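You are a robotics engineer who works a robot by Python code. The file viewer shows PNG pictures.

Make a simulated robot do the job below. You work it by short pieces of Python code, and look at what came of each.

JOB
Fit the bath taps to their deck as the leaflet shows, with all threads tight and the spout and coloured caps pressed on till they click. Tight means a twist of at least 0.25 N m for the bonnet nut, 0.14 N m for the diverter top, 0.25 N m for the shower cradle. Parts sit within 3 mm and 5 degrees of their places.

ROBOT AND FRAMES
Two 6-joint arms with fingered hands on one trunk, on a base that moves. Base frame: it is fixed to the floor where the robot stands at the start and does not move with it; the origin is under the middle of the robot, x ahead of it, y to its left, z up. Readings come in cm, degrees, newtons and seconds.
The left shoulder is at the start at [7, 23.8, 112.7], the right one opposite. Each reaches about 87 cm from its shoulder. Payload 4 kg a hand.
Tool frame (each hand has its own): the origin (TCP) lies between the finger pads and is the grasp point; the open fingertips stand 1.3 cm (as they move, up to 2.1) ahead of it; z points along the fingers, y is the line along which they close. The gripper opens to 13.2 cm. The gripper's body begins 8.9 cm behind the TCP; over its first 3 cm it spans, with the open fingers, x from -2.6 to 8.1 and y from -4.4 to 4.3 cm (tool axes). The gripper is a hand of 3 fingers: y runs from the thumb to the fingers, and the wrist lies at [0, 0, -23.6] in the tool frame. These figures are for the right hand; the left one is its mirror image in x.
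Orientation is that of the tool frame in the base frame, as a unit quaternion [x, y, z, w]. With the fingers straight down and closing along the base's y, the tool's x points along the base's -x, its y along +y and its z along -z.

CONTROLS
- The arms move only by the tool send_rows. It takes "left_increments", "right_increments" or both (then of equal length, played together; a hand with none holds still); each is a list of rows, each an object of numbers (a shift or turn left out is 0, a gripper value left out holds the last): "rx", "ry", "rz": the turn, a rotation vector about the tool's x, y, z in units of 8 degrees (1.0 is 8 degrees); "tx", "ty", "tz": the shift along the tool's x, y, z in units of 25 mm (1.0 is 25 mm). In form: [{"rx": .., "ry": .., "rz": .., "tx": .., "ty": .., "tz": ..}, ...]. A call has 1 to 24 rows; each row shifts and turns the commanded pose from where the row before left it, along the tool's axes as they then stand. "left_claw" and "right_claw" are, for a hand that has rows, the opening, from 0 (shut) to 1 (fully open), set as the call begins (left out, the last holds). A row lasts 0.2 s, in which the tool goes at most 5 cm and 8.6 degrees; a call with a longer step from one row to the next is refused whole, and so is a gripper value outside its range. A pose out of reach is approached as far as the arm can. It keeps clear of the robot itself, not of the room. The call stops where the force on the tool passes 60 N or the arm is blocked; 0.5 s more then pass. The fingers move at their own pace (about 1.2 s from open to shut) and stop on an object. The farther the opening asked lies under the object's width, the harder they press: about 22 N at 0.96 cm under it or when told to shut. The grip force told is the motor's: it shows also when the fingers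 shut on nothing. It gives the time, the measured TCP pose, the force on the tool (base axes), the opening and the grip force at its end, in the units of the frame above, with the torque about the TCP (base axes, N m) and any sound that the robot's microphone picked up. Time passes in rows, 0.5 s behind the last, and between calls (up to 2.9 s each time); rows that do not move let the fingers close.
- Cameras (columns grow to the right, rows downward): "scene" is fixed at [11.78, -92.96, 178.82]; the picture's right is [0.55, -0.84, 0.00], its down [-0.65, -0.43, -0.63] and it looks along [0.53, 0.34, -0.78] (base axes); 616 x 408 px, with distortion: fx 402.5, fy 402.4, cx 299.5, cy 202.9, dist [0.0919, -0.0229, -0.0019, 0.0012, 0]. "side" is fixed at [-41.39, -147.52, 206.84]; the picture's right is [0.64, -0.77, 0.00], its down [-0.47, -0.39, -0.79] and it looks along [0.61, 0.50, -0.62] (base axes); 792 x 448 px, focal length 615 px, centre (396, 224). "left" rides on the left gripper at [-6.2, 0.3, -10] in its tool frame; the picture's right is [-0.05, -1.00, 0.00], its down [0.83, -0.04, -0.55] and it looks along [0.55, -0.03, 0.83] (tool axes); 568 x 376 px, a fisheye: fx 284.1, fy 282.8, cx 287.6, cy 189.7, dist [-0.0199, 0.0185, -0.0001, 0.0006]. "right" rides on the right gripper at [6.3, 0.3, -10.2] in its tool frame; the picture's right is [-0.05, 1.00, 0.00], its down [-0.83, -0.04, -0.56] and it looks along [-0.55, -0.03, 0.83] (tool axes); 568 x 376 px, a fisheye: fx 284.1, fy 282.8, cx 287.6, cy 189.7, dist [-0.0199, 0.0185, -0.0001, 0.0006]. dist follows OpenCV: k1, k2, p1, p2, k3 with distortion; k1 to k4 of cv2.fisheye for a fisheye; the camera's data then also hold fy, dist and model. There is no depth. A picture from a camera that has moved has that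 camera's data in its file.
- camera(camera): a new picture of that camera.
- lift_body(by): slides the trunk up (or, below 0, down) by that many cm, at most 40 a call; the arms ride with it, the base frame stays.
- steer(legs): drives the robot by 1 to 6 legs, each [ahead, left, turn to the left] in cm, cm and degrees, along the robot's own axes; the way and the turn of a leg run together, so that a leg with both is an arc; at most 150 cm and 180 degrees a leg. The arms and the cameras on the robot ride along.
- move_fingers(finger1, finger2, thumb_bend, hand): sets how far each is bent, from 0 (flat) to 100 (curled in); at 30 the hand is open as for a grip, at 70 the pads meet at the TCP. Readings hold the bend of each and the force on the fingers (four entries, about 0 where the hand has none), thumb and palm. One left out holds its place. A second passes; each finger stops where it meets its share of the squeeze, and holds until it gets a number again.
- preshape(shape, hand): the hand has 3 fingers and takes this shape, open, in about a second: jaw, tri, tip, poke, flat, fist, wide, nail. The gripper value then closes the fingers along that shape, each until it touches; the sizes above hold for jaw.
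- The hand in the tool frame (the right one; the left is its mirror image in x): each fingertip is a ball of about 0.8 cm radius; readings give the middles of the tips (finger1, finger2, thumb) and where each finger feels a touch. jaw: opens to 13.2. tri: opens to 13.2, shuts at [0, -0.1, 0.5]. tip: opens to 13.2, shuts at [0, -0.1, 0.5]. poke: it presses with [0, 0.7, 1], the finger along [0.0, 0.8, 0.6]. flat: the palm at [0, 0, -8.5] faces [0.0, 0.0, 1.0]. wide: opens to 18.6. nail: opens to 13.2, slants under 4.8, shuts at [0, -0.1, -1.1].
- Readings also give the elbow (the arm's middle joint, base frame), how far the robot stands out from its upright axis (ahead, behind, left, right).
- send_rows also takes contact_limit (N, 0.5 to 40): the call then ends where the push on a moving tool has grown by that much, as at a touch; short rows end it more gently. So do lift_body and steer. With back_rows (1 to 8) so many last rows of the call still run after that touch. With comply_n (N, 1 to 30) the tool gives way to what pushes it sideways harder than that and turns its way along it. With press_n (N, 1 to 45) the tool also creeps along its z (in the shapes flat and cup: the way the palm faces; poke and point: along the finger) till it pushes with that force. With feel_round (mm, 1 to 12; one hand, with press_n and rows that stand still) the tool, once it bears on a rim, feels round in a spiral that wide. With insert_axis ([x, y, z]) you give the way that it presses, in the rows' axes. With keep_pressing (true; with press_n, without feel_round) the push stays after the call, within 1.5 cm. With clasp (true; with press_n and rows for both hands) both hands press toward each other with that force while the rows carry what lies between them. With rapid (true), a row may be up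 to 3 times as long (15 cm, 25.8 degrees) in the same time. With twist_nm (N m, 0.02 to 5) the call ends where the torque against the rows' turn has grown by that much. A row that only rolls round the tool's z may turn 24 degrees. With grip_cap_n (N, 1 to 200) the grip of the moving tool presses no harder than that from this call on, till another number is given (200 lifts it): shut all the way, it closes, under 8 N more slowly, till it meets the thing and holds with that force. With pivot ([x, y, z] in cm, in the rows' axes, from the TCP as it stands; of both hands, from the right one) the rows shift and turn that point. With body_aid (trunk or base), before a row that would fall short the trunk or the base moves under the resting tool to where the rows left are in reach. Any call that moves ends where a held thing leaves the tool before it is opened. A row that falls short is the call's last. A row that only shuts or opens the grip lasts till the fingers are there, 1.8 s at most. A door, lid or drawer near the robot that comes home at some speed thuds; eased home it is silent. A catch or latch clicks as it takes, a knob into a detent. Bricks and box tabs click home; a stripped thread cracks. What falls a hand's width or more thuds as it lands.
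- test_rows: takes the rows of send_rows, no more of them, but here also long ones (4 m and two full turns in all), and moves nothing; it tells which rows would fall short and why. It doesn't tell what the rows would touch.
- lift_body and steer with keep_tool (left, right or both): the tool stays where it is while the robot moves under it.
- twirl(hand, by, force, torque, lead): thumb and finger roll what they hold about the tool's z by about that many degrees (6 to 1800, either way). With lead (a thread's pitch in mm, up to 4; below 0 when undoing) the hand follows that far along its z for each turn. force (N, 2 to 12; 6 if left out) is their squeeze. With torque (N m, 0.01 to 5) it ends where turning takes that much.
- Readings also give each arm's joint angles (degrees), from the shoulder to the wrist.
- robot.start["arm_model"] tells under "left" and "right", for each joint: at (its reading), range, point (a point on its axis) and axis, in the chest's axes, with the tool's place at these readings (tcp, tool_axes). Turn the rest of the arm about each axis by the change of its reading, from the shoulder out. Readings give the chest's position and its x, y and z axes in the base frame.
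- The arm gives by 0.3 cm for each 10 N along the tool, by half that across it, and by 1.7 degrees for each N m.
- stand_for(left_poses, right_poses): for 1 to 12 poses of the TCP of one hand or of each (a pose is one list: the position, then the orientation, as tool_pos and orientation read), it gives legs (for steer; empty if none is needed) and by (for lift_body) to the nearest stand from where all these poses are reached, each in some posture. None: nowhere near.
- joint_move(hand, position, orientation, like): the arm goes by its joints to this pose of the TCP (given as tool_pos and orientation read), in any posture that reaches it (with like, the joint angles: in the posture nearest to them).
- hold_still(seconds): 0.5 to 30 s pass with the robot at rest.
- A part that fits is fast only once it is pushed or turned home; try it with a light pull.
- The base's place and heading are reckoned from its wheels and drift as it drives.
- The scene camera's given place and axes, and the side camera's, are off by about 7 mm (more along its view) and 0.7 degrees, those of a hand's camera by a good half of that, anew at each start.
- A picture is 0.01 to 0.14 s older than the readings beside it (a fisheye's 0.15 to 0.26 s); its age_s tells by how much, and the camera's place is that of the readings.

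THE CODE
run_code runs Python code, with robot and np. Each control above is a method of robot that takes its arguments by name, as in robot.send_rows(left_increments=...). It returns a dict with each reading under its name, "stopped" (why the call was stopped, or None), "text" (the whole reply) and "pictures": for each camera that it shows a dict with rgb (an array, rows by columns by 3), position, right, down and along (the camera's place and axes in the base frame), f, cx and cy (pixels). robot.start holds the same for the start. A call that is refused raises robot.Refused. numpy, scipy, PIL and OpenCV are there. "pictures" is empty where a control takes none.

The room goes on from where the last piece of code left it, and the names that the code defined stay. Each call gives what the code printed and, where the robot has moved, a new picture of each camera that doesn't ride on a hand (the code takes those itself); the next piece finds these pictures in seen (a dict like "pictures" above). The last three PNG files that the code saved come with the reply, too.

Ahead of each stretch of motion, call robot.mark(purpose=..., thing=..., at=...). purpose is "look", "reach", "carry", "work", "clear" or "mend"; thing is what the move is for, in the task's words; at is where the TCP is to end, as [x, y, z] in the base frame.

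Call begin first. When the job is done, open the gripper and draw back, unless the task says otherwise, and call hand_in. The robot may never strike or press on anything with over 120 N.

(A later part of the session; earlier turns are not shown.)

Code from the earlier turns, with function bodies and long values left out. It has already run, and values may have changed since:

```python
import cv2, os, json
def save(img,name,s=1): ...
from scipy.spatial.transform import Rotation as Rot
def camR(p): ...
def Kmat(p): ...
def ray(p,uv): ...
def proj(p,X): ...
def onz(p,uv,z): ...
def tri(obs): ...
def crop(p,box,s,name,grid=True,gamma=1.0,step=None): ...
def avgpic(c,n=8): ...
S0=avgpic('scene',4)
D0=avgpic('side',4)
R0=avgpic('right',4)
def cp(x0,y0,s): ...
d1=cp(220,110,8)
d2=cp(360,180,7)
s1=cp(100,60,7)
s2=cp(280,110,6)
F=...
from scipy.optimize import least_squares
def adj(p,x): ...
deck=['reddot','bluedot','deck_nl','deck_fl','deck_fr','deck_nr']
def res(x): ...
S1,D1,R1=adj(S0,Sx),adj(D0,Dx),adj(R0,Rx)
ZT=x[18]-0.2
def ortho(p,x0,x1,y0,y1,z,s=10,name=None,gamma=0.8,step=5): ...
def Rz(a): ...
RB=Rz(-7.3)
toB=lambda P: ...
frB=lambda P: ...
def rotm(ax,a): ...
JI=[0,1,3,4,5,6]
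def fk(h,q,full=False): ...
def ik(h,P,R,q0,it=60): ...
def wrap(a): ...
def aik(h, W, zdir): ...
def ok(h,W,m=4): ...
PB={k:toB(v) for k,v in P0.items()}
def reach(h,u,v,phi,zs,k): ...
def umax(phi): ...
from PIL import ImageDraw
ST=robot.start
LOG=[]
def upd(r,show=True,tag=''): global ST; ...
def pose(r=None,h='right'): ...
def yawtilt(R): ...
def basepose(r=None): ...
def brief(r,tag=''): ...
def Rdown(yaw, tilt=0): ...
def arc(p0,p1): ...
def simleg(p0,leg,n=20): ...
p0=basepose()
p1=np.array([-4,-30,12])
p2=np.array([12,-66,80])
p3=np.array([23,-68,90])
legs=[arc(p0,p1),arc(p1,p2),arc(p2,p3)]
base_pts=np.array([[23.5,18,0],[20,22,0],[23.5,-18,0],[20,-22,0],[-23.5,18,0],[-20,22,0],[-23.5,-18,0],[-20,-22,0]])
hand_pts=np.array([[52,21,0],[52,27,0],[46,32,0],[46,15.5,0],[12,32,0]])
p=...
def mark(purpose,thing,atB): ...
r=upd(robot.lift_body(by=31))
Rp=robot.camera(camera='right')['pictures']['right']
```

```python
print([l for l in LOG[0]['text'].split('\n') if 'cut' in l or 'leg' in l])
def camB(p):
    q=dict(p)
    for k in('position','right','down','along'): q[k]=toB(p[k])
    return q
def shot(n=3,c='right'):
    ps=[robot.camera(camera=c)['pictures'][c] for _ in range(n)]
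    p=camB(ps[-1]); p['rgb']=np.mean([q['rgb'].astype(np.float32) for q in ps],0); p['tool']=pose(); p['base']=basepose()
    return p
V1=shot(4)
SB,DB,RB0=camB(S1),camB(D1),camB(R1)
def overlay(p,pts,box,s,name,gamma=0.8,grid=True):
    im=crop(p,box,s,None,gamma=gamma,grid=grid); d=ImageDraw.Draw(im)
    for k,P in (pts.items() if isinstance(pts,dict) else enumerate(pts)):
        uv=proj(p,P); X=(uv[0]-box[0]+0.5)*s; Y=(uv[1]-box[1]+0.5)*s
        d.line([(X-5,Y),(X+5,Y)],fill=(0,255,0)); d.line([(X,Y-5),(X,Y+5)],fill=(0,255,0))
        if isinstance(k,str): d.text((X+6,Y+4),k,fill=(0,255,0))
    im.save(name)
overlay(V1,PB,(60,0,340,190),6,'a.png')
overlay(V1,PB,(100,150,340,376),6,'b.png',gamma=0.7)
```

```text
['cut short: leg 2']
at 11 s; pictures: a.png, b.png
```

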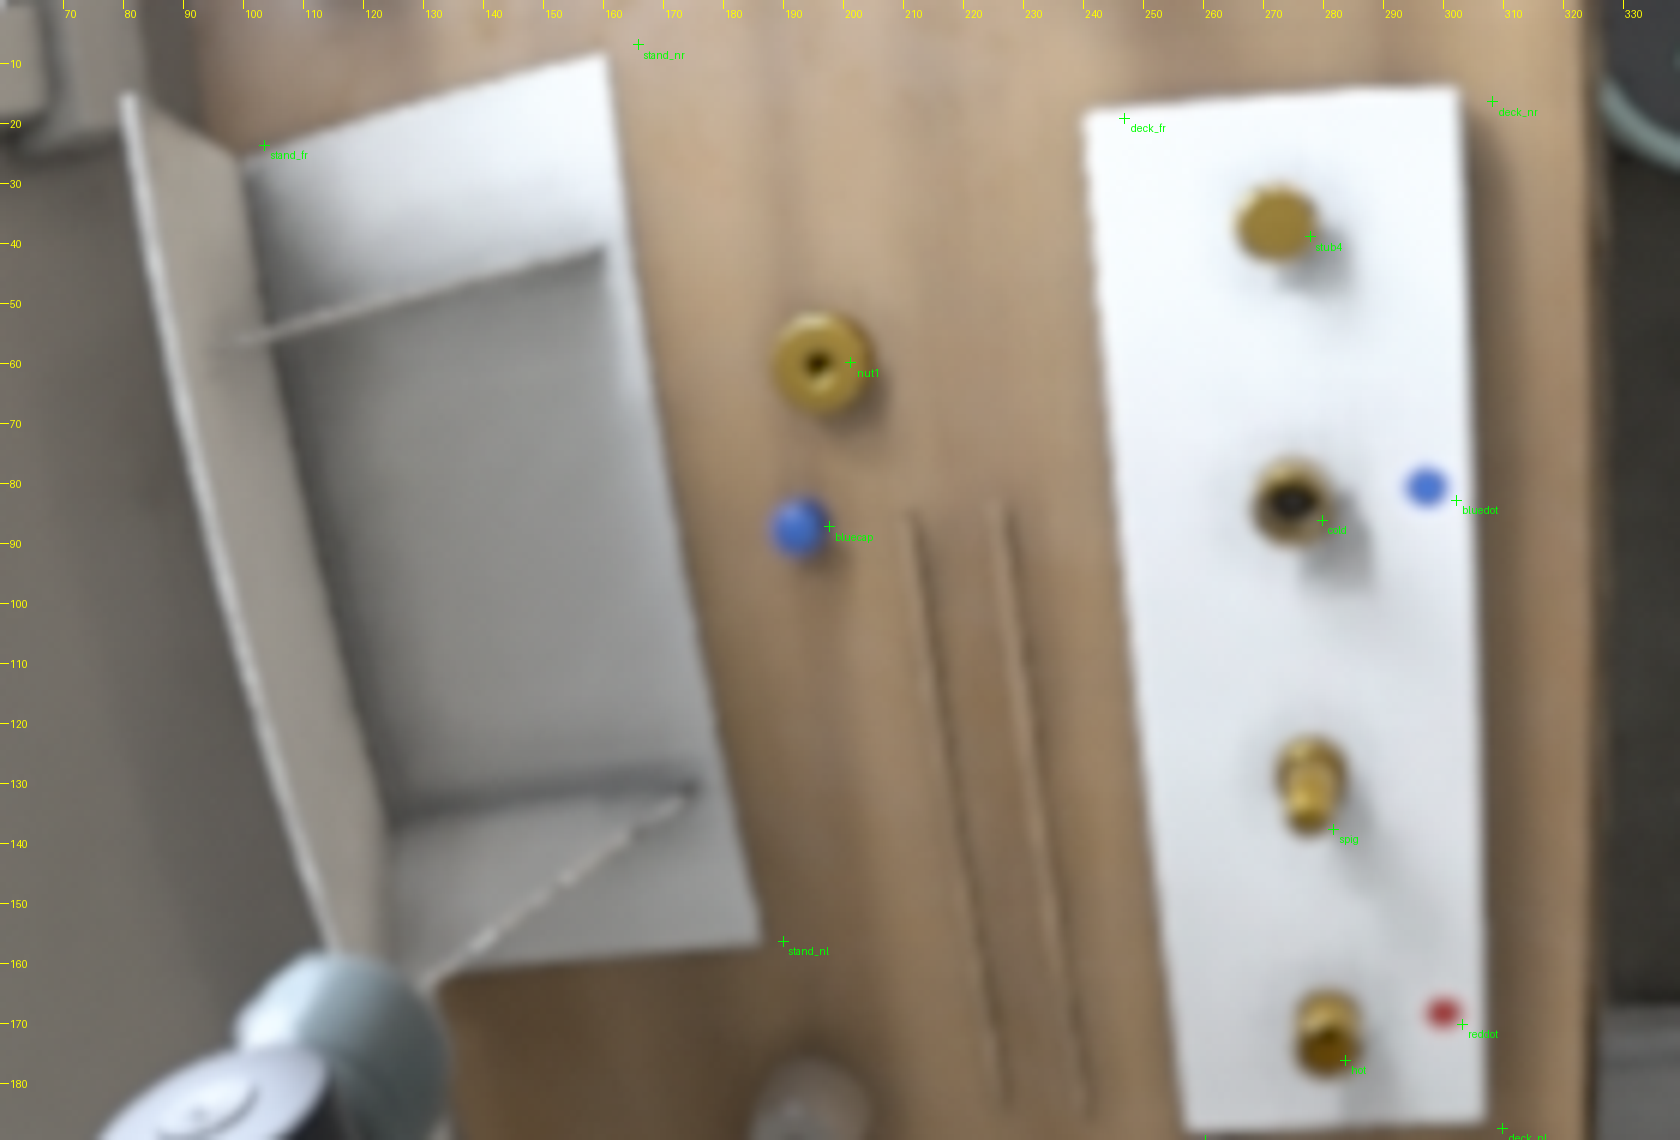

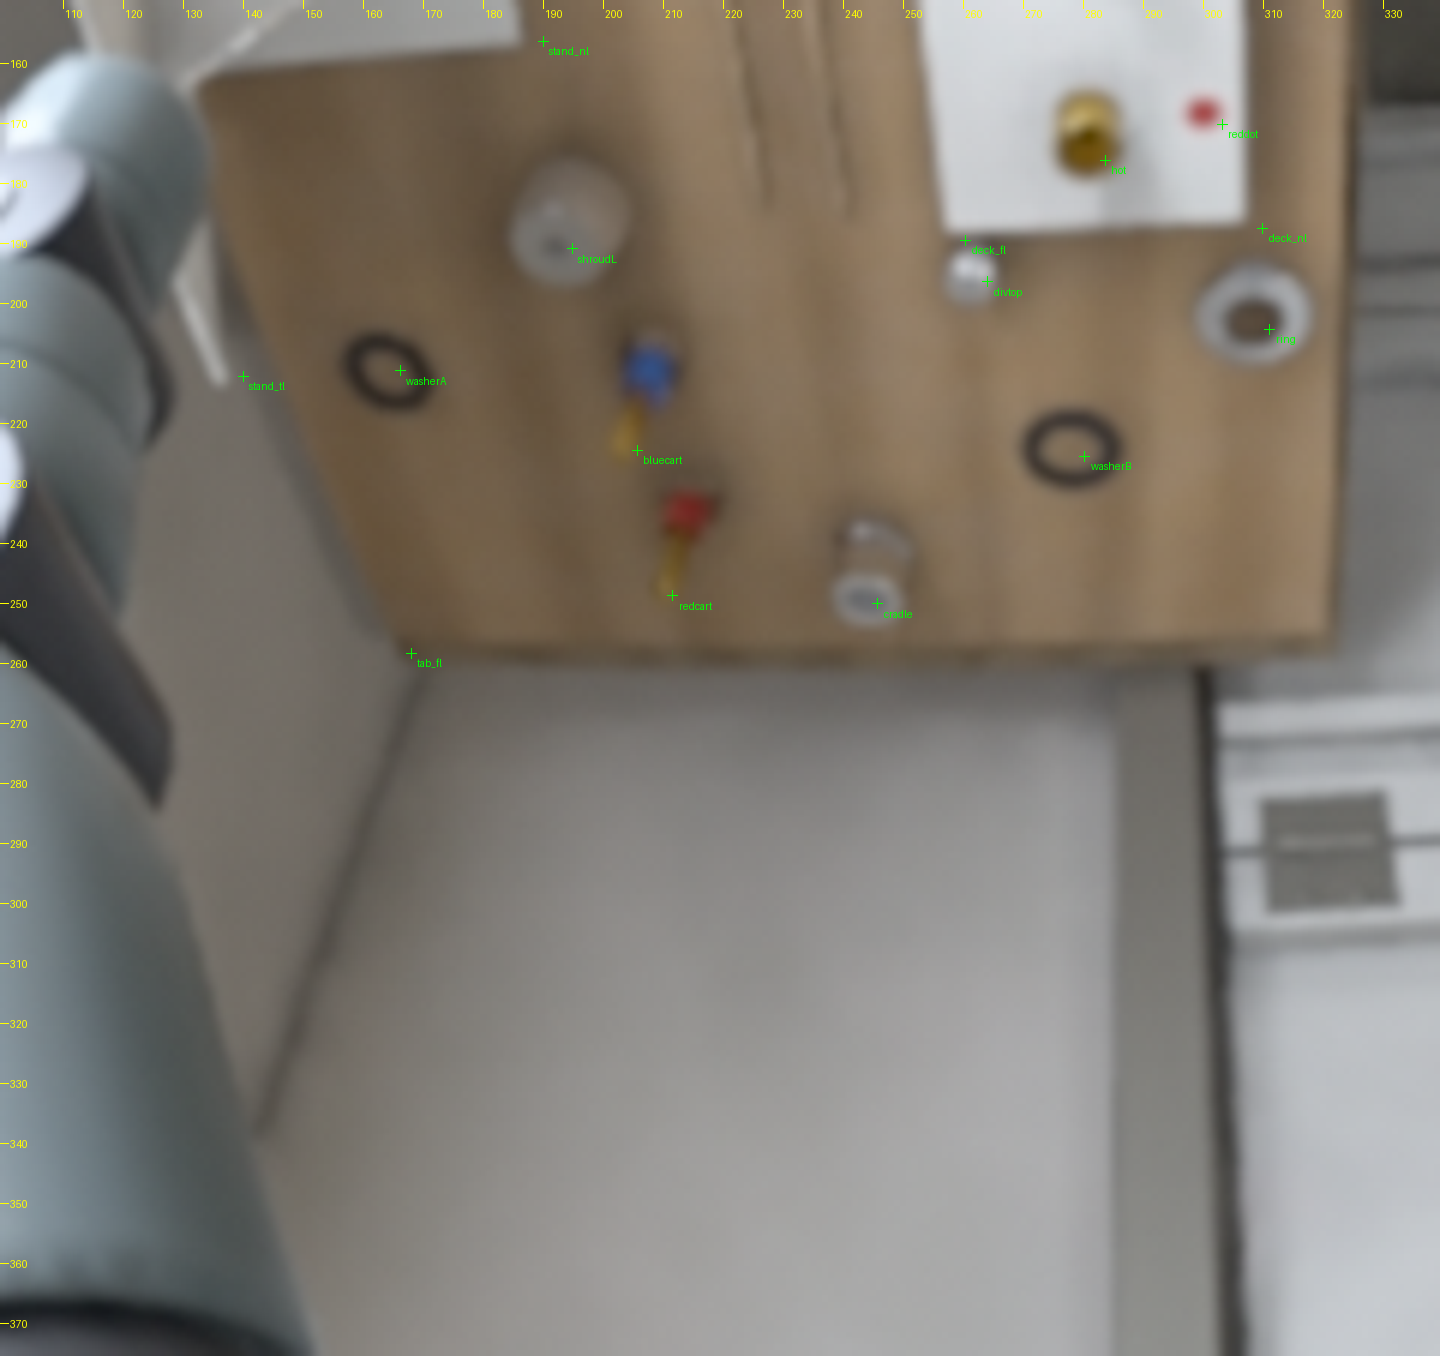

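```python
a1=cp(60,0,6); a2=cp(100,150,6)
R0B=camB(R0); R0B['tool']=pose(robot.start); R0B['base']=basepose(robot.start); R0B['st']=0
V1['st']=1
VIEWS={'R0':R0B,'V1':V1}
OBS=[]
for k,v in F.items():
    for c,uv in v.items(): OBS.append(({'S':'S','D':'D','R':'R0'}[c],k,uv))
def addobs(view,d):
    for k,uv in d.items(): OBS.append((view,k,tuple(uv)))
addobs('V1',dict(deck_fr=a1(1083,110),deck_nr=a1(1461,86),deck_fl=a1(1185,1133),deck_nl=a1(1486,1120),bluedot=a1(1426,487),reddot=a1(1443,1013),
 stand_nr=a1(606,52),stand_nl=a1(764,944),stand_fr=a1(240,160),stand_tl=a2(222,384),stand_tr=a1(128,94),nut1=a1(818,363),bluecap=a1(798,527),
 stub4=a1(1275,225),washerA=a2(387,372),washerB=a2(1072,449),shroudL=a2(555,246),cradle=a2(865,599),redcart=a2(664,588),bluecart=a2(622,446),divtop=a2(970,277),tab_fl=a2(404,662),
 hot=a1(1326,1048),cold=a1(1290,512),spig=a1(1307,818),sill=a1(130,130)))
addobs('S',dict(stand_tr=s2(573,184),sill=s2(768,320))); addobs('D',dict(sill=d2(980,212)))
SB0,DB0=camB(S0),camB(D0)
MOUNT=np.zeros(6); STC={0:np.zeros(3)}
def world_of_odo(stc,base):
    # returns R,t with world = R@odo+t ; the drift is a turn about the base's axis plus a shift
    R=Rz(stc[2]); c=np.array([base[0],base[1],0.]); return R, c-R@c+np.array([stc[0],stc[1],0])
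def truecam(p,mount=None,stc=None):
    mount=MOUNT if mount is None else mount
    Pt,Rt=p['tool']; q=dict(p)
    dR=Rt@Rot.from_rotvec(np.radians(mount[3:])).as_matrix()@Rt.T
    pos=p['position']+Rt@mount[:3]
    if stc is None: R,t=np.eye(3),np.zeros(3)
    else: R,t=world_of_odo(stc,p['base'])
    q['position']=R@pos+t
    for k in('right','down','along'): q[k]=R@dR@p[k]
    return q
FLAT=['stand_nl','stand_nr','tab_fl']; DECKF=deck; WASH=['washerA','washerB','washerC','washerD']
def bundle(verbose=True):
    global MOUNT,PB,SB,DB,ZD,ZT
    ks=sorted({k for _,k,_ in OBS}); sts=sorted({VIEWS[v]['st'] for v,_,_ in OBS if v in VIEWS}-{0})
    byv={}
    for v,k,uv in OBS: byv.setdefault(v,[]).append((ks.index(k),uv))
    n0=20+3*len(sts)
    def cams(x):
        C={'S':adj(SB0,x[:6]),'D':adj(DB0,x[6:12])}
        for v in byv:
            if v in VIEWS:
                s=VIEWS[v]['st']; C[v]=truecam(VIEWS[v],x[12:18],None if s==0 else x[20+3*sts.index(s):23+3*sts.index(s)])
        return C
    def res(x):
        C=cams(x); X=x[n0:].reshape(-1,3); r=[]
        for v,l in byv.items():
            r.append(((proj(C[v],X[[i for i,_ in l]])-np.array([u for _,u in l]))/0.4).ravel())
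        r.append([(X[ks.index(k),2]-x[18]-0.1)/0.15 for k in FLAT+WASH]); r.append([(X[ks.index(k),2]-x[19])/0.02 for k in DECKF])
        for i,s in enumerate([1,1,0.55]): r+= [x[6*i:6*i+3]/(0.5*s),x[6*i+3:6*i+6]/(0.45*s)]
        r.append(x[20:n0]/3)
        return np.concatenate([np.ravel(a) for a in r])
    x0=np.r_[np.zeros(12),MOUNT,82.4,85.3,np.ravel([STC.get(s,np.zeros(3)) for s in sts]),np.ravel([PB.get(k,[90,-50,90]) for k in ks])]
    sol=least_squares(res,x0,loss='soft_l1'); x=sol.x
    MOUNT=x[12:18]; ZT,ZD=x[18:20]
    for i,s in enumerate(sts): STC[s]=x[20+3*i:23+3*i]
    for k,P in zip(ks,x[n0:].reshape(-1,3)): PB[k]=P
    C=cams(x); SB,DB=C['S'],C['D']
    print('rms',np.sqrt(np.mean(sol.fun**2)),'mount',MOUNT,'ZT %.2f ZD %.2f'%(ZT,ZD),STC)
    for v,k,uv in OBS:
        e=proj(C[v],PB[k])-uv
        if np.abs(e).max()>1.2: print('  big',v,k,e)
    if verbose: print({k:np.round(PB[k],2).tolist() for k in ks})
    return C
C=bundle()
# room corner: vertical line
A=[];b=[]
for p,uv in [(C['V1'],a2(418,680)),(C['V1'],a2(262,1130)),(C['S'],s1(738,10)),(C['S'],s1(752,75)),(C['D'],d1(797,20)),(C['D'],d1(808,140))]:
    d=ray(p,uv); n=np.array([-d[1],d[0]]); n/=np.linalg.norm(n); A.append(n); b.append(n@p['position'][:2])
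print('corner',np.linalg.lstsq(np.array(A),np.array(b),rcond=None)[:2])
```

```text
rms 1.0167934984224554 mount [-0.09 -0.02 -0.16 -0.11 -0.03 -0.13] ZT 82.21 ZD 85.24 {0: array([0., 0., 0.]), 1: array([-1.47,  1.11, -0.88])}
  big V1 sill [-5.71 -0.02]
{'bluecap': [82.28, -33.94, 83.09], 'bluecart': [84.91, 4.19, 90.78], 'bluedot': [56.13, -33.79, 85.24], 'cold': [61.32, -33.77, 88.25], 'cradle': [75.32, 18.92, 86.91], 'deck_fl': [68.35, -3.89, 85.24], 'deck_fr': [68.13, -49.82, 85.24], 'deck_nl': [54.32, -4.07, 85.24], 'deck_nr': [54.36, -49.81, 85.24], 'divtop': [67.74, -0.27, 83.63], 'handleF': [88.31, -81.88, 84.18], 'handleN': [59.9, -73.61, 84.68], 'handset': [72.18, -72.61, 96.11], 'hot': [61.36, -9.99, 88.37], 'nut1': [80.16, -40.97, 83.84], 'nut2': [102.57, -82.82, 84.01], 'redcap': [58.43, -83.02, 83.12], 'redcart': [85.11, 14.37, 90.58], 'reddot': [56.18, -9.81, 85.24], 'shroudL': [87.45, -4.81, 86.38], 'shroudR': [99.94, -65.3, 86.43], 'sill': [110.97, -58.89, 87.96], 'spig': [61.33, -21.96, 90.78], 'spouttop': [71.15, -61.77, 91.91], 'stand_fr': [107.05, -55.93, 82.79], 'stand_nl': [88.21, -13.97, 82.32], 'stand_nr': [88.35, -56.01, 82.29], 'stand_tl': [93.06, -13.25, 107.72], 'stand_tr': [92.46, -55.9, 108.58], 'stub4': [61.28, -44.72, 87.17], 'tab_fl': [108.72, 29.44, 82.28], 'washerA': [101.61, 5.74, 82.33], 'washerB': [63.6, 12.24, 82.34], 'washerC': [82.65, -62.37, 82.34], 'washerD': [63.61, -87.29, 82.3]}
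corner (array([111.79,  36.86]), array([0.06]))
at 11 s; pictures: none, as the robot has not moved
```

```python
COR=world_of_odo(STC[1],V1['base'])   # world = R@odo + t  (bench axes)
def wpose(r=None):
    P,R=pose(r); return COR[0]@P+COR[1],COR[0]@R
def wbase(r=None):
    b=basepose(r); p=COR[0]@np.r_[b[:2],0]+COR[1]; return np.array([p[0],p[1],b[2]+yawtilt(COR[0])[0]])
def toOdo(P,R=None):
    Po=COR[0].T@(np.array(P,float)-COR[1])
    return Po if R is None else (Po,COR[0].T@R)
def chestW(r=None):
    r=r or ST; return COR[0]@toB(r['chest position'])+COR[1], COR[0]@RB.T@np.array(r['chest axes']).T
def chest_at(base,zc): return np.array([base[0],base[1],zc]),Rz(base[2])
def wik(P,R,q0=None,chest=None):
    c,Rc=chest or chestW(); q0=ST['right_joint angles'] if q0 is None else q0
    return ik('right',Rc.T@(np.array(P,float)-c),Rc.T@R,q0)
def wfk(q,chest=None):
    c,Rc=chest or chestW(); P,R,pts,_=fk('right',q,True); return Rc@P+c,Rc@R,pts@Rc.T+c
def mark(purpose,thing,atW): robot.mark(purpose=purpose,thing=thing,at=[float(v) for v in frB(toOdo(atW))])
def brief(r,tag=''):
    P,R=wpose(r); y,t=yawtilt(R)
    print(tag,'t%.1f'%r['time'],'P',P,'yaw %.1f tilt %.1f'%(y,t),'F',toB(r['right_contact_force']),'M',toB(r['right_moment']),'w',r['right_gripper_width'],'gf',r['right_finger_force'],'q',[int(round(a)) for a in r['right_joint angles']],'base',wbase(r),'zc %.1f'%r['chest position'][2],'STOP:',r['stopped'])
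    known=set(robot.start.keys())
    for k in r:
        if k not in known: print('   ',k,':',r[k])
print(wpose(),wfk(ST['right_joint angles'])[:2],wbase())
q0=np.array(ST['right_joint angles'])
for P,R in [([85,-25,118],Rdown(10,20)),([95,-33,118],Rdown(0,20)),([102,-35,107],Rdown(0,10)),([100,-35,104],Rdown(0,0))]:
    q1,e=wik(P,R,[20,50,0,50,50,-90,100]); print(P,q1,e)
q1,e=wik([85,-25,118],Rdown(10,20),[20,50,0,50,50,-90,100])
for s in np.linspace(0,1,11):
    P,R,pts=wfk(q0+(q1-q0)*s); L=np.array([85,-25,118])-wpose()[0]; d=P-wpose()[0]
    print(P,'elb',pts[2],'wr',pts[4],'dev %.1f'%np.linalg.norm(d-L*np.clip(d@L/(L@L),0,1)))
```

```text
(array([ 58.12, -41.3 , 141.74]), array([[ 0., -1., -0.],
       [-1., -0., -0.],
       [ 0.,  0., -1.]])) (array([ 58.06, -41.42, 141.88]), array([[ 0., -1.,  0.],
       [-1., -0.,  0.],
       [-0., -0., -1.]])) [ 21.4  -67.68  90.32]
[85, -25, 118] [ -8.64  93.37   0.    96.83  72.57 -80.9  172.  ] 1.7619047945595125
[95, -33, 118] [  2.34  80.33   0.    89.34  63.38 -92.91 170.26] 11.742151538595309
[102, -35, 107] [ -3.42  77.34   0.    51.71  73.9  -73.51 144.14] 0.002115368226495337
[100, -35, 104] [ 17.53  67.37   0.    36.09  62.44 -83.18 131.46] 0.0009052115689065273
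[ 58.06 -41.42 141.88] elb [ 75.94 -64.26 152.75] wr [ 58.07 -41.44 165.52] dev 0.2
[ 49.72 -37.84 143.12] elb [ 76.16 -63.   152.47] wr [ 59.68 -38.8  164.54] dev 9.2
[ 43.56 -33.43 147.85] elb [ 76.37 -61.83 152.04] wr [ 61.36 -36.24 163.15] dev 17.6
[ 41.57 -27.27 154.15] elb [ 76.55 -60.75 151.47] wr [ 63.11 -33.83 161.37] dev 25.0
[ 44.59 -19.54 159.21] elb [ 76.71 -59.79 150.78] wr [ 64.91 -31.62 159.21] dev 31.0
[ 52.02 -11.59 160.47] elb [ 76.86 -58.95 149.98] wr [ 66.77 -29.68 156.69] dev 35.6
[ 62.03  -5.53 156.57] elb [ 76.99 -58.25 149.1 ] wr [ 68.66 -28.05 153.85] dev 38.0
[ 72.14  -3.37 147.94] elb [ 77.1  -57.69 148.14] wr [ 70.59 -26.8  150.73] dev 34.8
[ 79.99  -6.25 136.66] elb [ 77.19 -57.29 147.13] wr [ 72.54 -25.95 147.38] dev 26.0
[ 84.09 -13.83 125.71] elb [ 77.27 -57.04 146.09] wr [ 74.49 -25.56 143.86] dev 13.6
[ 84.25 -24.44 117.94] elb [ 77.32 -56.96 145.04] wr [ 76.46 -25.66 140.23] dev 0.9
at 11 s; pictures: none, as the robot has not moved
```

```python
from scipy.spatial.transform import Slerp
def rows_from(poses,start=None):
    P,R=start or wpose(); rows=[]
    for P1,R1_ in poses:
        t=R.T@(P1-P)/2.5; w=np.degrees(Rot.from_matrix(R.T@R1_).as_rotvec())/8
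        rows.append(dict(tx=float(t[0]),ty=float(t[1]),tz=float(t[2]),rx=float(w[0]),ry=float(w[1]),rz=float(w[2]))); P,R=P1,R1_
    return rows
def resample(Ps,Rs,step=3.5,astep=7.5,ease=True):
    Ps=np.array(Ps); rr=Rot.from_matrix(np.array(Rs))
    d=np.linalg.norm(np.diff(Ps,axis=0),axis=1)/step; a=np.degrees((rr[:-1].inv()*rr[1:]).magnitude())/astep
    s=np.r_[0,np.cumsum(np.maximum(np.maximum(d,a),1e-6))]; L=s[-1]
    n=int(np.ceil(L))
    if ease and L>2:
        n=int(np.ceil(L+1)); w=np.ones(n); w[0]=w[-1]=0.5
    else: w=np.ones(max(n,1))
    t=np.minimum(np.cumsum(w)/w.sum()*L,L); sl=Slerp(s,rr)
    return [(np.array([np.interp(x,s,Ps[:,i]) for i in range(3)]),sl(x).as_matrix()) for x in t]
def path(wps,start=None,step=3.5,astep=7.5,blend=3.0,ease=True):
    # wps: list of positions, the last pose's turn is spread over the way; an entry (P,yaw,tilt) fixes the orientation there
    P,R=start or wpose(); pts=[P]; ori={0:R}
    for w in wps:
        if isinstance(w,tuple): pts.append(np.array(w[0],float)); ori[len(pts)-1]=w[1] if np.ndim(w[1])==2 else Rdown(*w[1:])
        else: pts.append(np.array(w,float))
    if len(pts)-1 not in ori: ori[len(pts)-1]=ori[max(ori)]
    pts=np.array(pts); s=np.r_[0,np.cumsum(np.maximum(np.linalg.norm(np.diff(pts,axis=0),axis=1),1e-3))]
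    ks=sorted(ori); sl=Slerp(s[ks],Rot.from_matrix(np.array([ori[k] for k in ks])))
    Ps=[pts[0]]; ss=[0]
    for i in range(1,len(pts)-1):
        b=min(blend,(s[i]-s[i-1])*0.49,(s[i+1]-s[i])*0.49)
        A=pts[i]+(pts[i-1]-pts[i])*b/(s[i]-s[i-1]); B=pts[i]+(pts[i+1]-pts[i])*b/(s[i+1]-s[i])
        for t in np.linspace(0,1,7): Ps.append((1-t)**2*A+2*t*(1-t)*pts[i]+t*t*B); ss.append(s[i]+(2*t-1)*b)
    Ps.append(pts[-1]); ss.append(s[-1])
    return resample(Ps,[sl(min(x,s[-1])).as_matrix() for x in ss],step,astep,ease)
def jpath(qs,step=3.5,astep=7.5):
    qs=[np.array(ST['right_joint angles'])]+list(qs); Ps=[];Rs=[]
    for a,b in zip(qs[:-1],qs[1:]):
        for s in np.linspace(0,1,30,endpoint=False): P,R,_=wfk(a+(b-a)*s); Ps.append(P); Rs.append(R)
    P,R,_=wfk(qs[-1]); Ps.append(P); Rs.append(R)
    return resample(Ps,Rs,step,astep)
def check(poses,q=None,chest=None,show=True):
    q=np.array(ST['right_joint angles'] if q is None else q); Q=[];E=[];Z=[]
    for P,R in poses:
        q,e=wik(P,R,q,chest); Q.append(q); E.append(e); Z.append(wfk(q,chest)[2][2])
    Q=np.array(Q)
    if show: print('check n',len(poses),'err %.2f'%max(E),'qmin',Q.min(0)[JI].round(),'qmax',Q.max(0)[JI].round(),'qend',Q[-1][JI].round(),'elbow zmin %.0f'%np.min(np.array(Z)[:,2]))
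    return max(E),Q
def go(poses,tag='',claw=None,force=False,**kw):
    e,Q=check(poses,show=False)
    if e>0.3 and not force: check(poses); raise RuntimeError('path not reachable')
    n=len(poses); k=int(np.ceil(n/24)); cuts=np.linspace(0,n,k+1).astype(int)
    for i in range(k):
        a=dict(right_increments=rows_from(poses[cuts[i]:cuts[i+1]]),**kw)
        if claw is not None and i==0: a['right_claw']=float(claw)
        r=upd(robot.send_rows(**a),show=(i==k-1),tag=tag)
        if r['stopped']:
            if i<k-1: brief(r,tag)
            break
    return r
def jmove(P,R,like):
    Po,Ro=toOdo(P,R)
    return upd(robot.joint_move(hand='right',position=[float(v) for v in frB(Po)],orientation=[float(v) for v in Rot.from_matrix(RB@Ro).as_quat()],like=[float(v) for v in like]))
Rm=Rdown(25,15); Pm=np.array([84,-20,139])+23.6*Rm[:,2]
qm,e=wik(Pm,Rm,[20,50,0,50,50,-90,100]); print(Pm,qm,e)
mark('look','leaflet',[102,-35,109])
try:
    r=jmove(Pm,Rm,qm)
except robot.Refused as ex: print('refused',ex)
```

```text
[ 89.54 -17.42 116.2 ] [ 33.1   56.37   0.    68.18  36.91 -98.85 133.3 ] 2.605953504817375e-05
 t20.5 P [ 89.43 -17.45 116.27] yaw 25.1 tilt 15.2 F [-0.32  0.16  0.  ] M [-0.02 -0.02  0.01] w 13.17 gf 0.2 q [32, 57, 0, 69, 38, -98, 134] base [ 21.4  -67.68  90.32] zc 143.9 STOP: None
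at 21 s; pictures: scene, side
```

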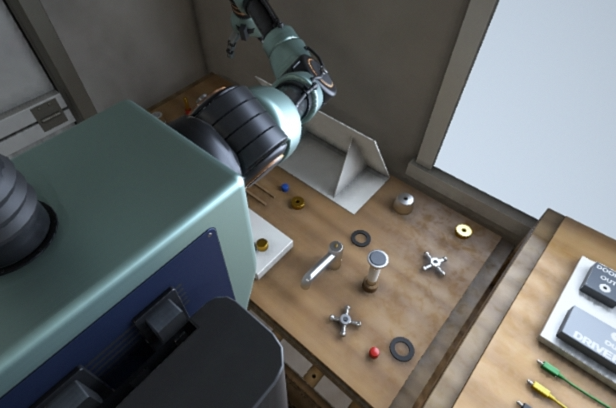

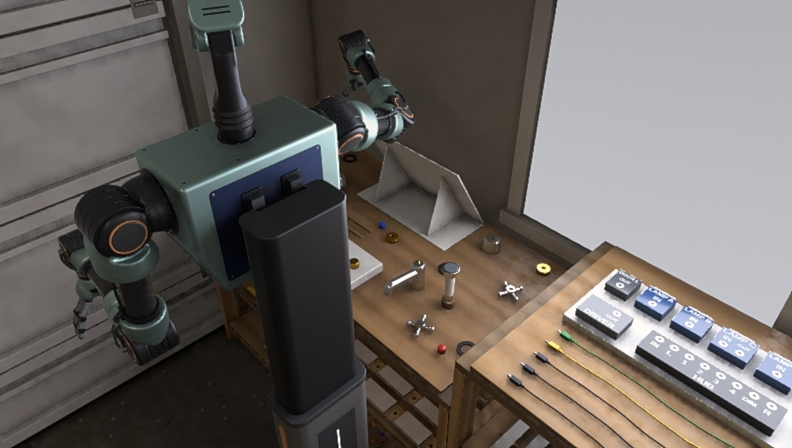

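```python
V2=shot(4); V2['st']=1; VIEWS['V2']=V2
save(V2['rgb'],'a.png',2.5)
ps=path([[97,-27,115],([101.5,-35,109],0,10)],step=3)
check(ps)
print(robot.test_rows(right_increments=rows_from(ps))['text'][:400])
go(ps)
V3=shot(8); V3['st']=1; VIEWS['V3']=V3
save(V3['rgb'][::-1,::-1],'b.png',3)
```

```text
check n 9 err 0.01 qmin [-16.  59.  56.  40. -98. 135.] qmax [ 30.  85.  69.  86. -69. 148.] qend [-16.  85.  56.  86. -69. 147.] elbow zmin 131
every row is in reach
right fingertips at the last pose, as now bent (base frame): [[97.6, -55.1, 108.6], [95.3, -54.8, 108.2], [98.1, -40.2, 108.5]]
 t22.7 P [100.45 -32.92 110.07] yaw 2.5 tilt 10.2 F [-0.27 -0.24 -0.1 ] M [-0.03 -0.01  0.  ] w 13.17 gf 0.2 q [-18, 88, 0, 59, 89, -68, 148] base [ 21.4  -67.67  90.32] zc 144.1 STOP: None
    right hand out of reach, approached as far as the arm can : row 8 (row 8: the arm can't take that pose from this posture; short by 1.1 cm and 1.0 degrees)
    right joints allow a turn about the tool's z of : [20.0, -320.0]
at 23 s; pictures: scene, side, a.png, b.png
```

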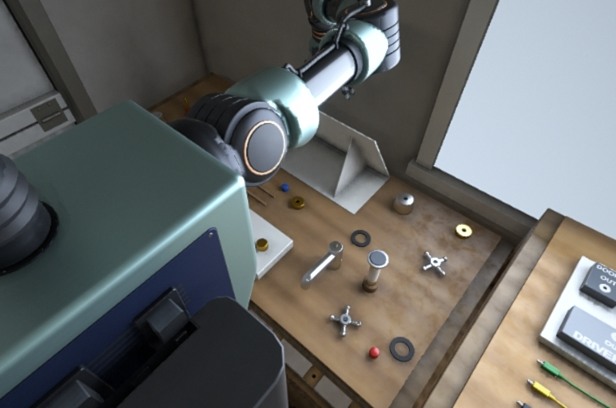

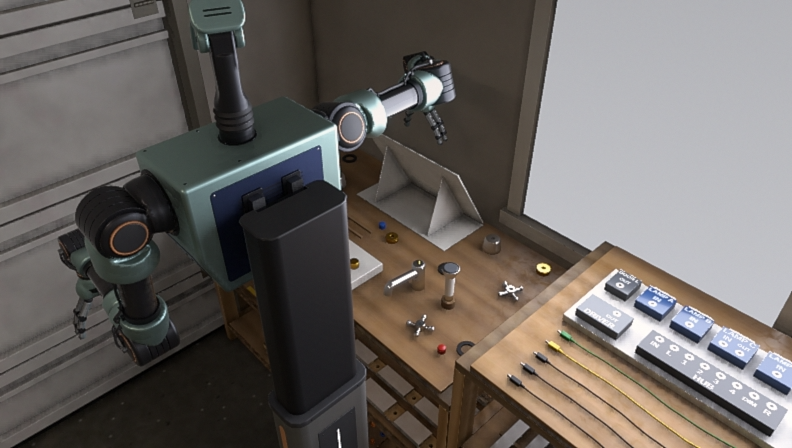

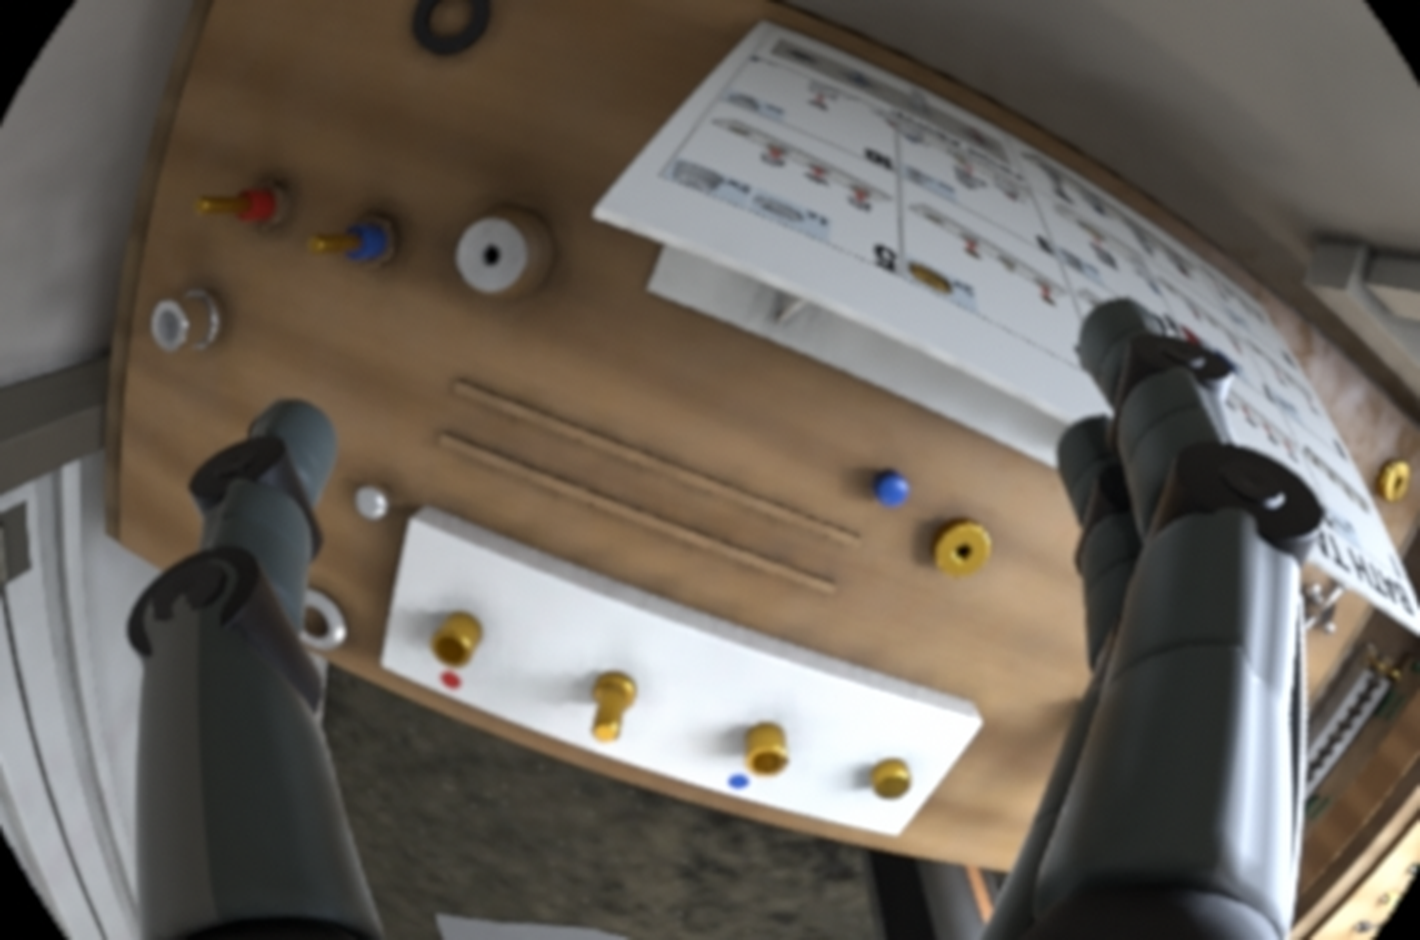

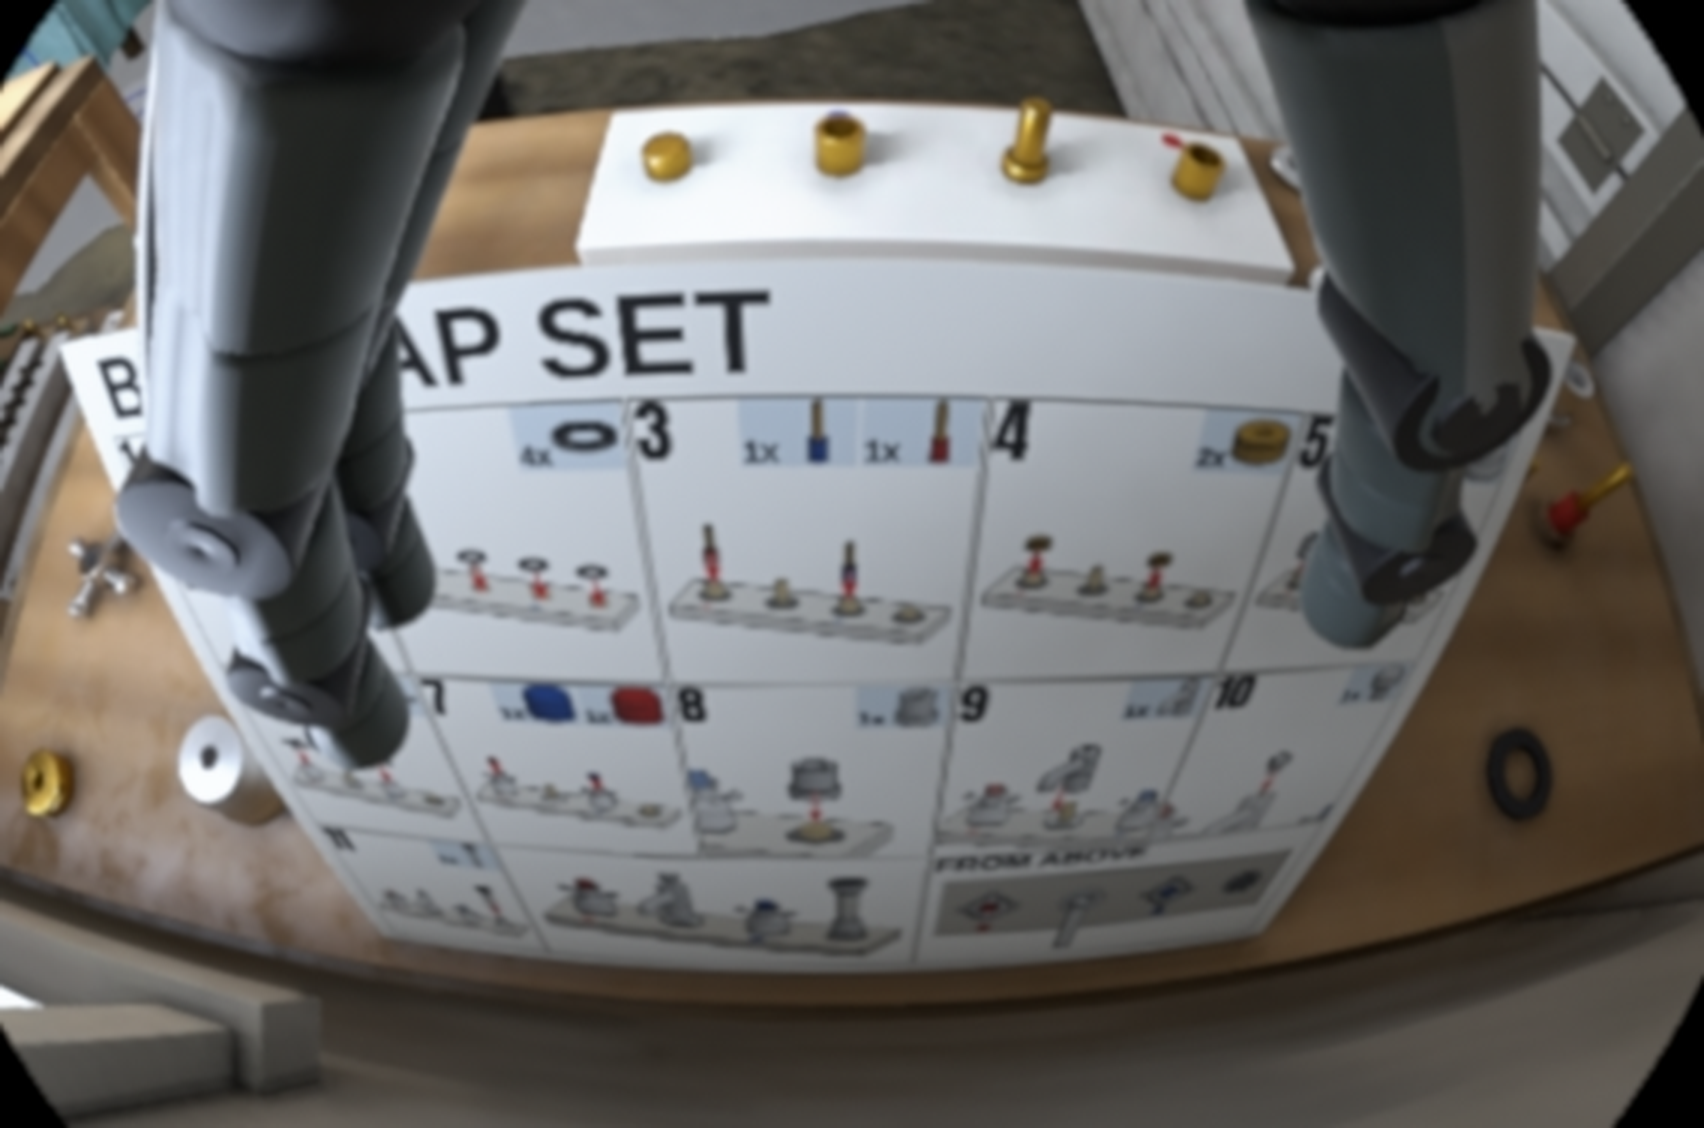

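```python
def W(p): return truecam(p,MOUNT,STC[p['st']])
f3=lambda X,Y:(567-(X/3-0.5),375-(Y/3-0.5))
c2=cp(0,0,2.5)
addobs('V3',dict(deck_fr=f3(577,247),deck_fl=f3(1290,273),deck_nr=f3(611,110),reddot=f3(1171,140),washerA=f3(1519,774),nut2=f3(37,784),shroudR=f3(209,757),hot=f3(1204,157),cold=f3(840,130),leaf_tl=f3(60,346),leaf_tr=f3(1577,336),redcart=f3(1626,473)))
addobs('V2',dict(deck_fl=c2(412,518),deck_fr=c2(982,720),deck_nl=c2(382,663),deck_nr=c2(898,835),reddot=c2(450,679),bluedot=c2(738,781),shroudL=c2(492,255),nut1=c2(963,551),bluecap=c2(891,487),stand_nl=c2(647,290),cradle=c2(170,326),redcart=c2(202,206),bluecart=c2(314,244),leaf_tr=c2(594,212),divtop=c2(371,502),nut2=c2(1397,481),leaf_br=c2(765,22),hot=c2(453,651),cold=c2(766,762)))
OBS[:]=[o for o in OBS if not(o[0]=='V1' and o[1]=='sill')]
addobs('V3',dict(leaf_br=f3(1264,935)))
OBS.append(('S','leaf_tl',s2(573,184)))
PB['leaf_tl']=PB['stand_tr'].copy(); PB['leaf_tr']=PB['stand_tl'].copy(); PB['leaf_br']=np.array([107,-14,83.])
C=bundle()
def rect(p,s=38,name=None,box=(0,42,0,29.7),gamma=1):
    TL=np.array([92.6,-55.95,108.5]); ex=np.array([0,1.,0]); ey=np.array([0.5,0,-0.866])
    xs=np.arange(box[0],box[1],1/s); ys=np.arange(box[2],box[3],1/s)
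    G=TL+ys[:,None,None]*ey+xs[None,:,None]*ex
    uv=proj(p,G).astype(np.float32)
    a=cv2.remap(p['rgb'].astype(np.float32),uv[...,0],uv[...,1],cv2.INTER_LANCZOS4)
    a=a/np.percentile(a,90)*235
    save(a.clip(0,255),name)
rect(W(V3),38,'a.png'); rect(W(V2),38,'b.png')
```

```text
rms 0.8093564641549703 mount [-0.61  0.24  0.06  0.01 -0.11 -0.46] ZT 82.03 ZD 85.00 {0: array([0., 0., 0.]), 1: array([-0.71,  0.99, -0.94])}
  big R0 deck_fl [-1.22 -0.13]
  big V1 bluecart [-0.02  1.21]
  big V3 deck_fl [-1.35  0.24]
  big V2 deck_nl [-0.07  1.63]
  big V2 bluecart [ 1.52 -0.01]
{'bluecap': [83.0, -33.37, 82.87], 'bluecart': [85.71, 5.69, 90.09], 'bluedot': [56.68, -33.36, 85.01], 'cold': [61.89, -33.31, 88.05], 'cradle': [75.64, 19.53, 86.68], 'deck_fl': [68.75, -3.49, 85.0], 'deck_fr': [68.89, -49.3, 85.0], 'deck_nl': [54.76, -3.58, 85.0], 'deck_nr': [55.03, -49.44, 85.01], 'divtop': [68.0, 0.12, 83.67], 'handleF': [89.38, -81.42, 84.04], 'handleN': [60.75, -73.28, 84.45], 'handset': [73.02, -72.19, 95.98], 'hot': [61.81, -9.49, 88.12], 'leaf_br': [107.99, -13.42, 83.33], 'leaf_tl': [93.4, -55.22, 108.49], 'leaf_tr': [92.92, -13.31, 108.55], 'nut1': [80.92, -40.38, 83.53], 'nut2': [104.14, -82.22, 83.65], 'redcap': [59.35, -82.74, 82.89], 'redcart': [85.65, 15.54, 90.2], 'reddot': [56.58, -9.36, 85.01], 'shroudL': [87.95, -4.1, 86.18], 'shroudR': [101.0, -64.68, 86.26], 'sill': [112.11, -58.17, 87.9], 'spig': [61.83, -21.46, 90.55], 'spouttop': [71.96, -61.3, 91.74], 'stand_fr': [107.93, -55.29, 82.64], 'stand_nl': [88.81, -13.32, 82.11], 'stand_nr': [89.17, -55.45, 82.12], 'stand_tl': [93.1, -13.05, 108.12], 'stand_tr': [93.02, -55.31, 108.63], 'stub4': [61.93, -44.26, 86.96], 'tab_fl': [109.16, 30.41, 82.11], 'washerA': [101.96, 6.44, 82.24], 'washerB': [63.93, 12.78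, 82.12], 'washerC': [83.55, -61.87, 82.15], 'washerD': [64.58, -87.0, 82.1]}
at 23 s; pictures: a.png, b.png
```

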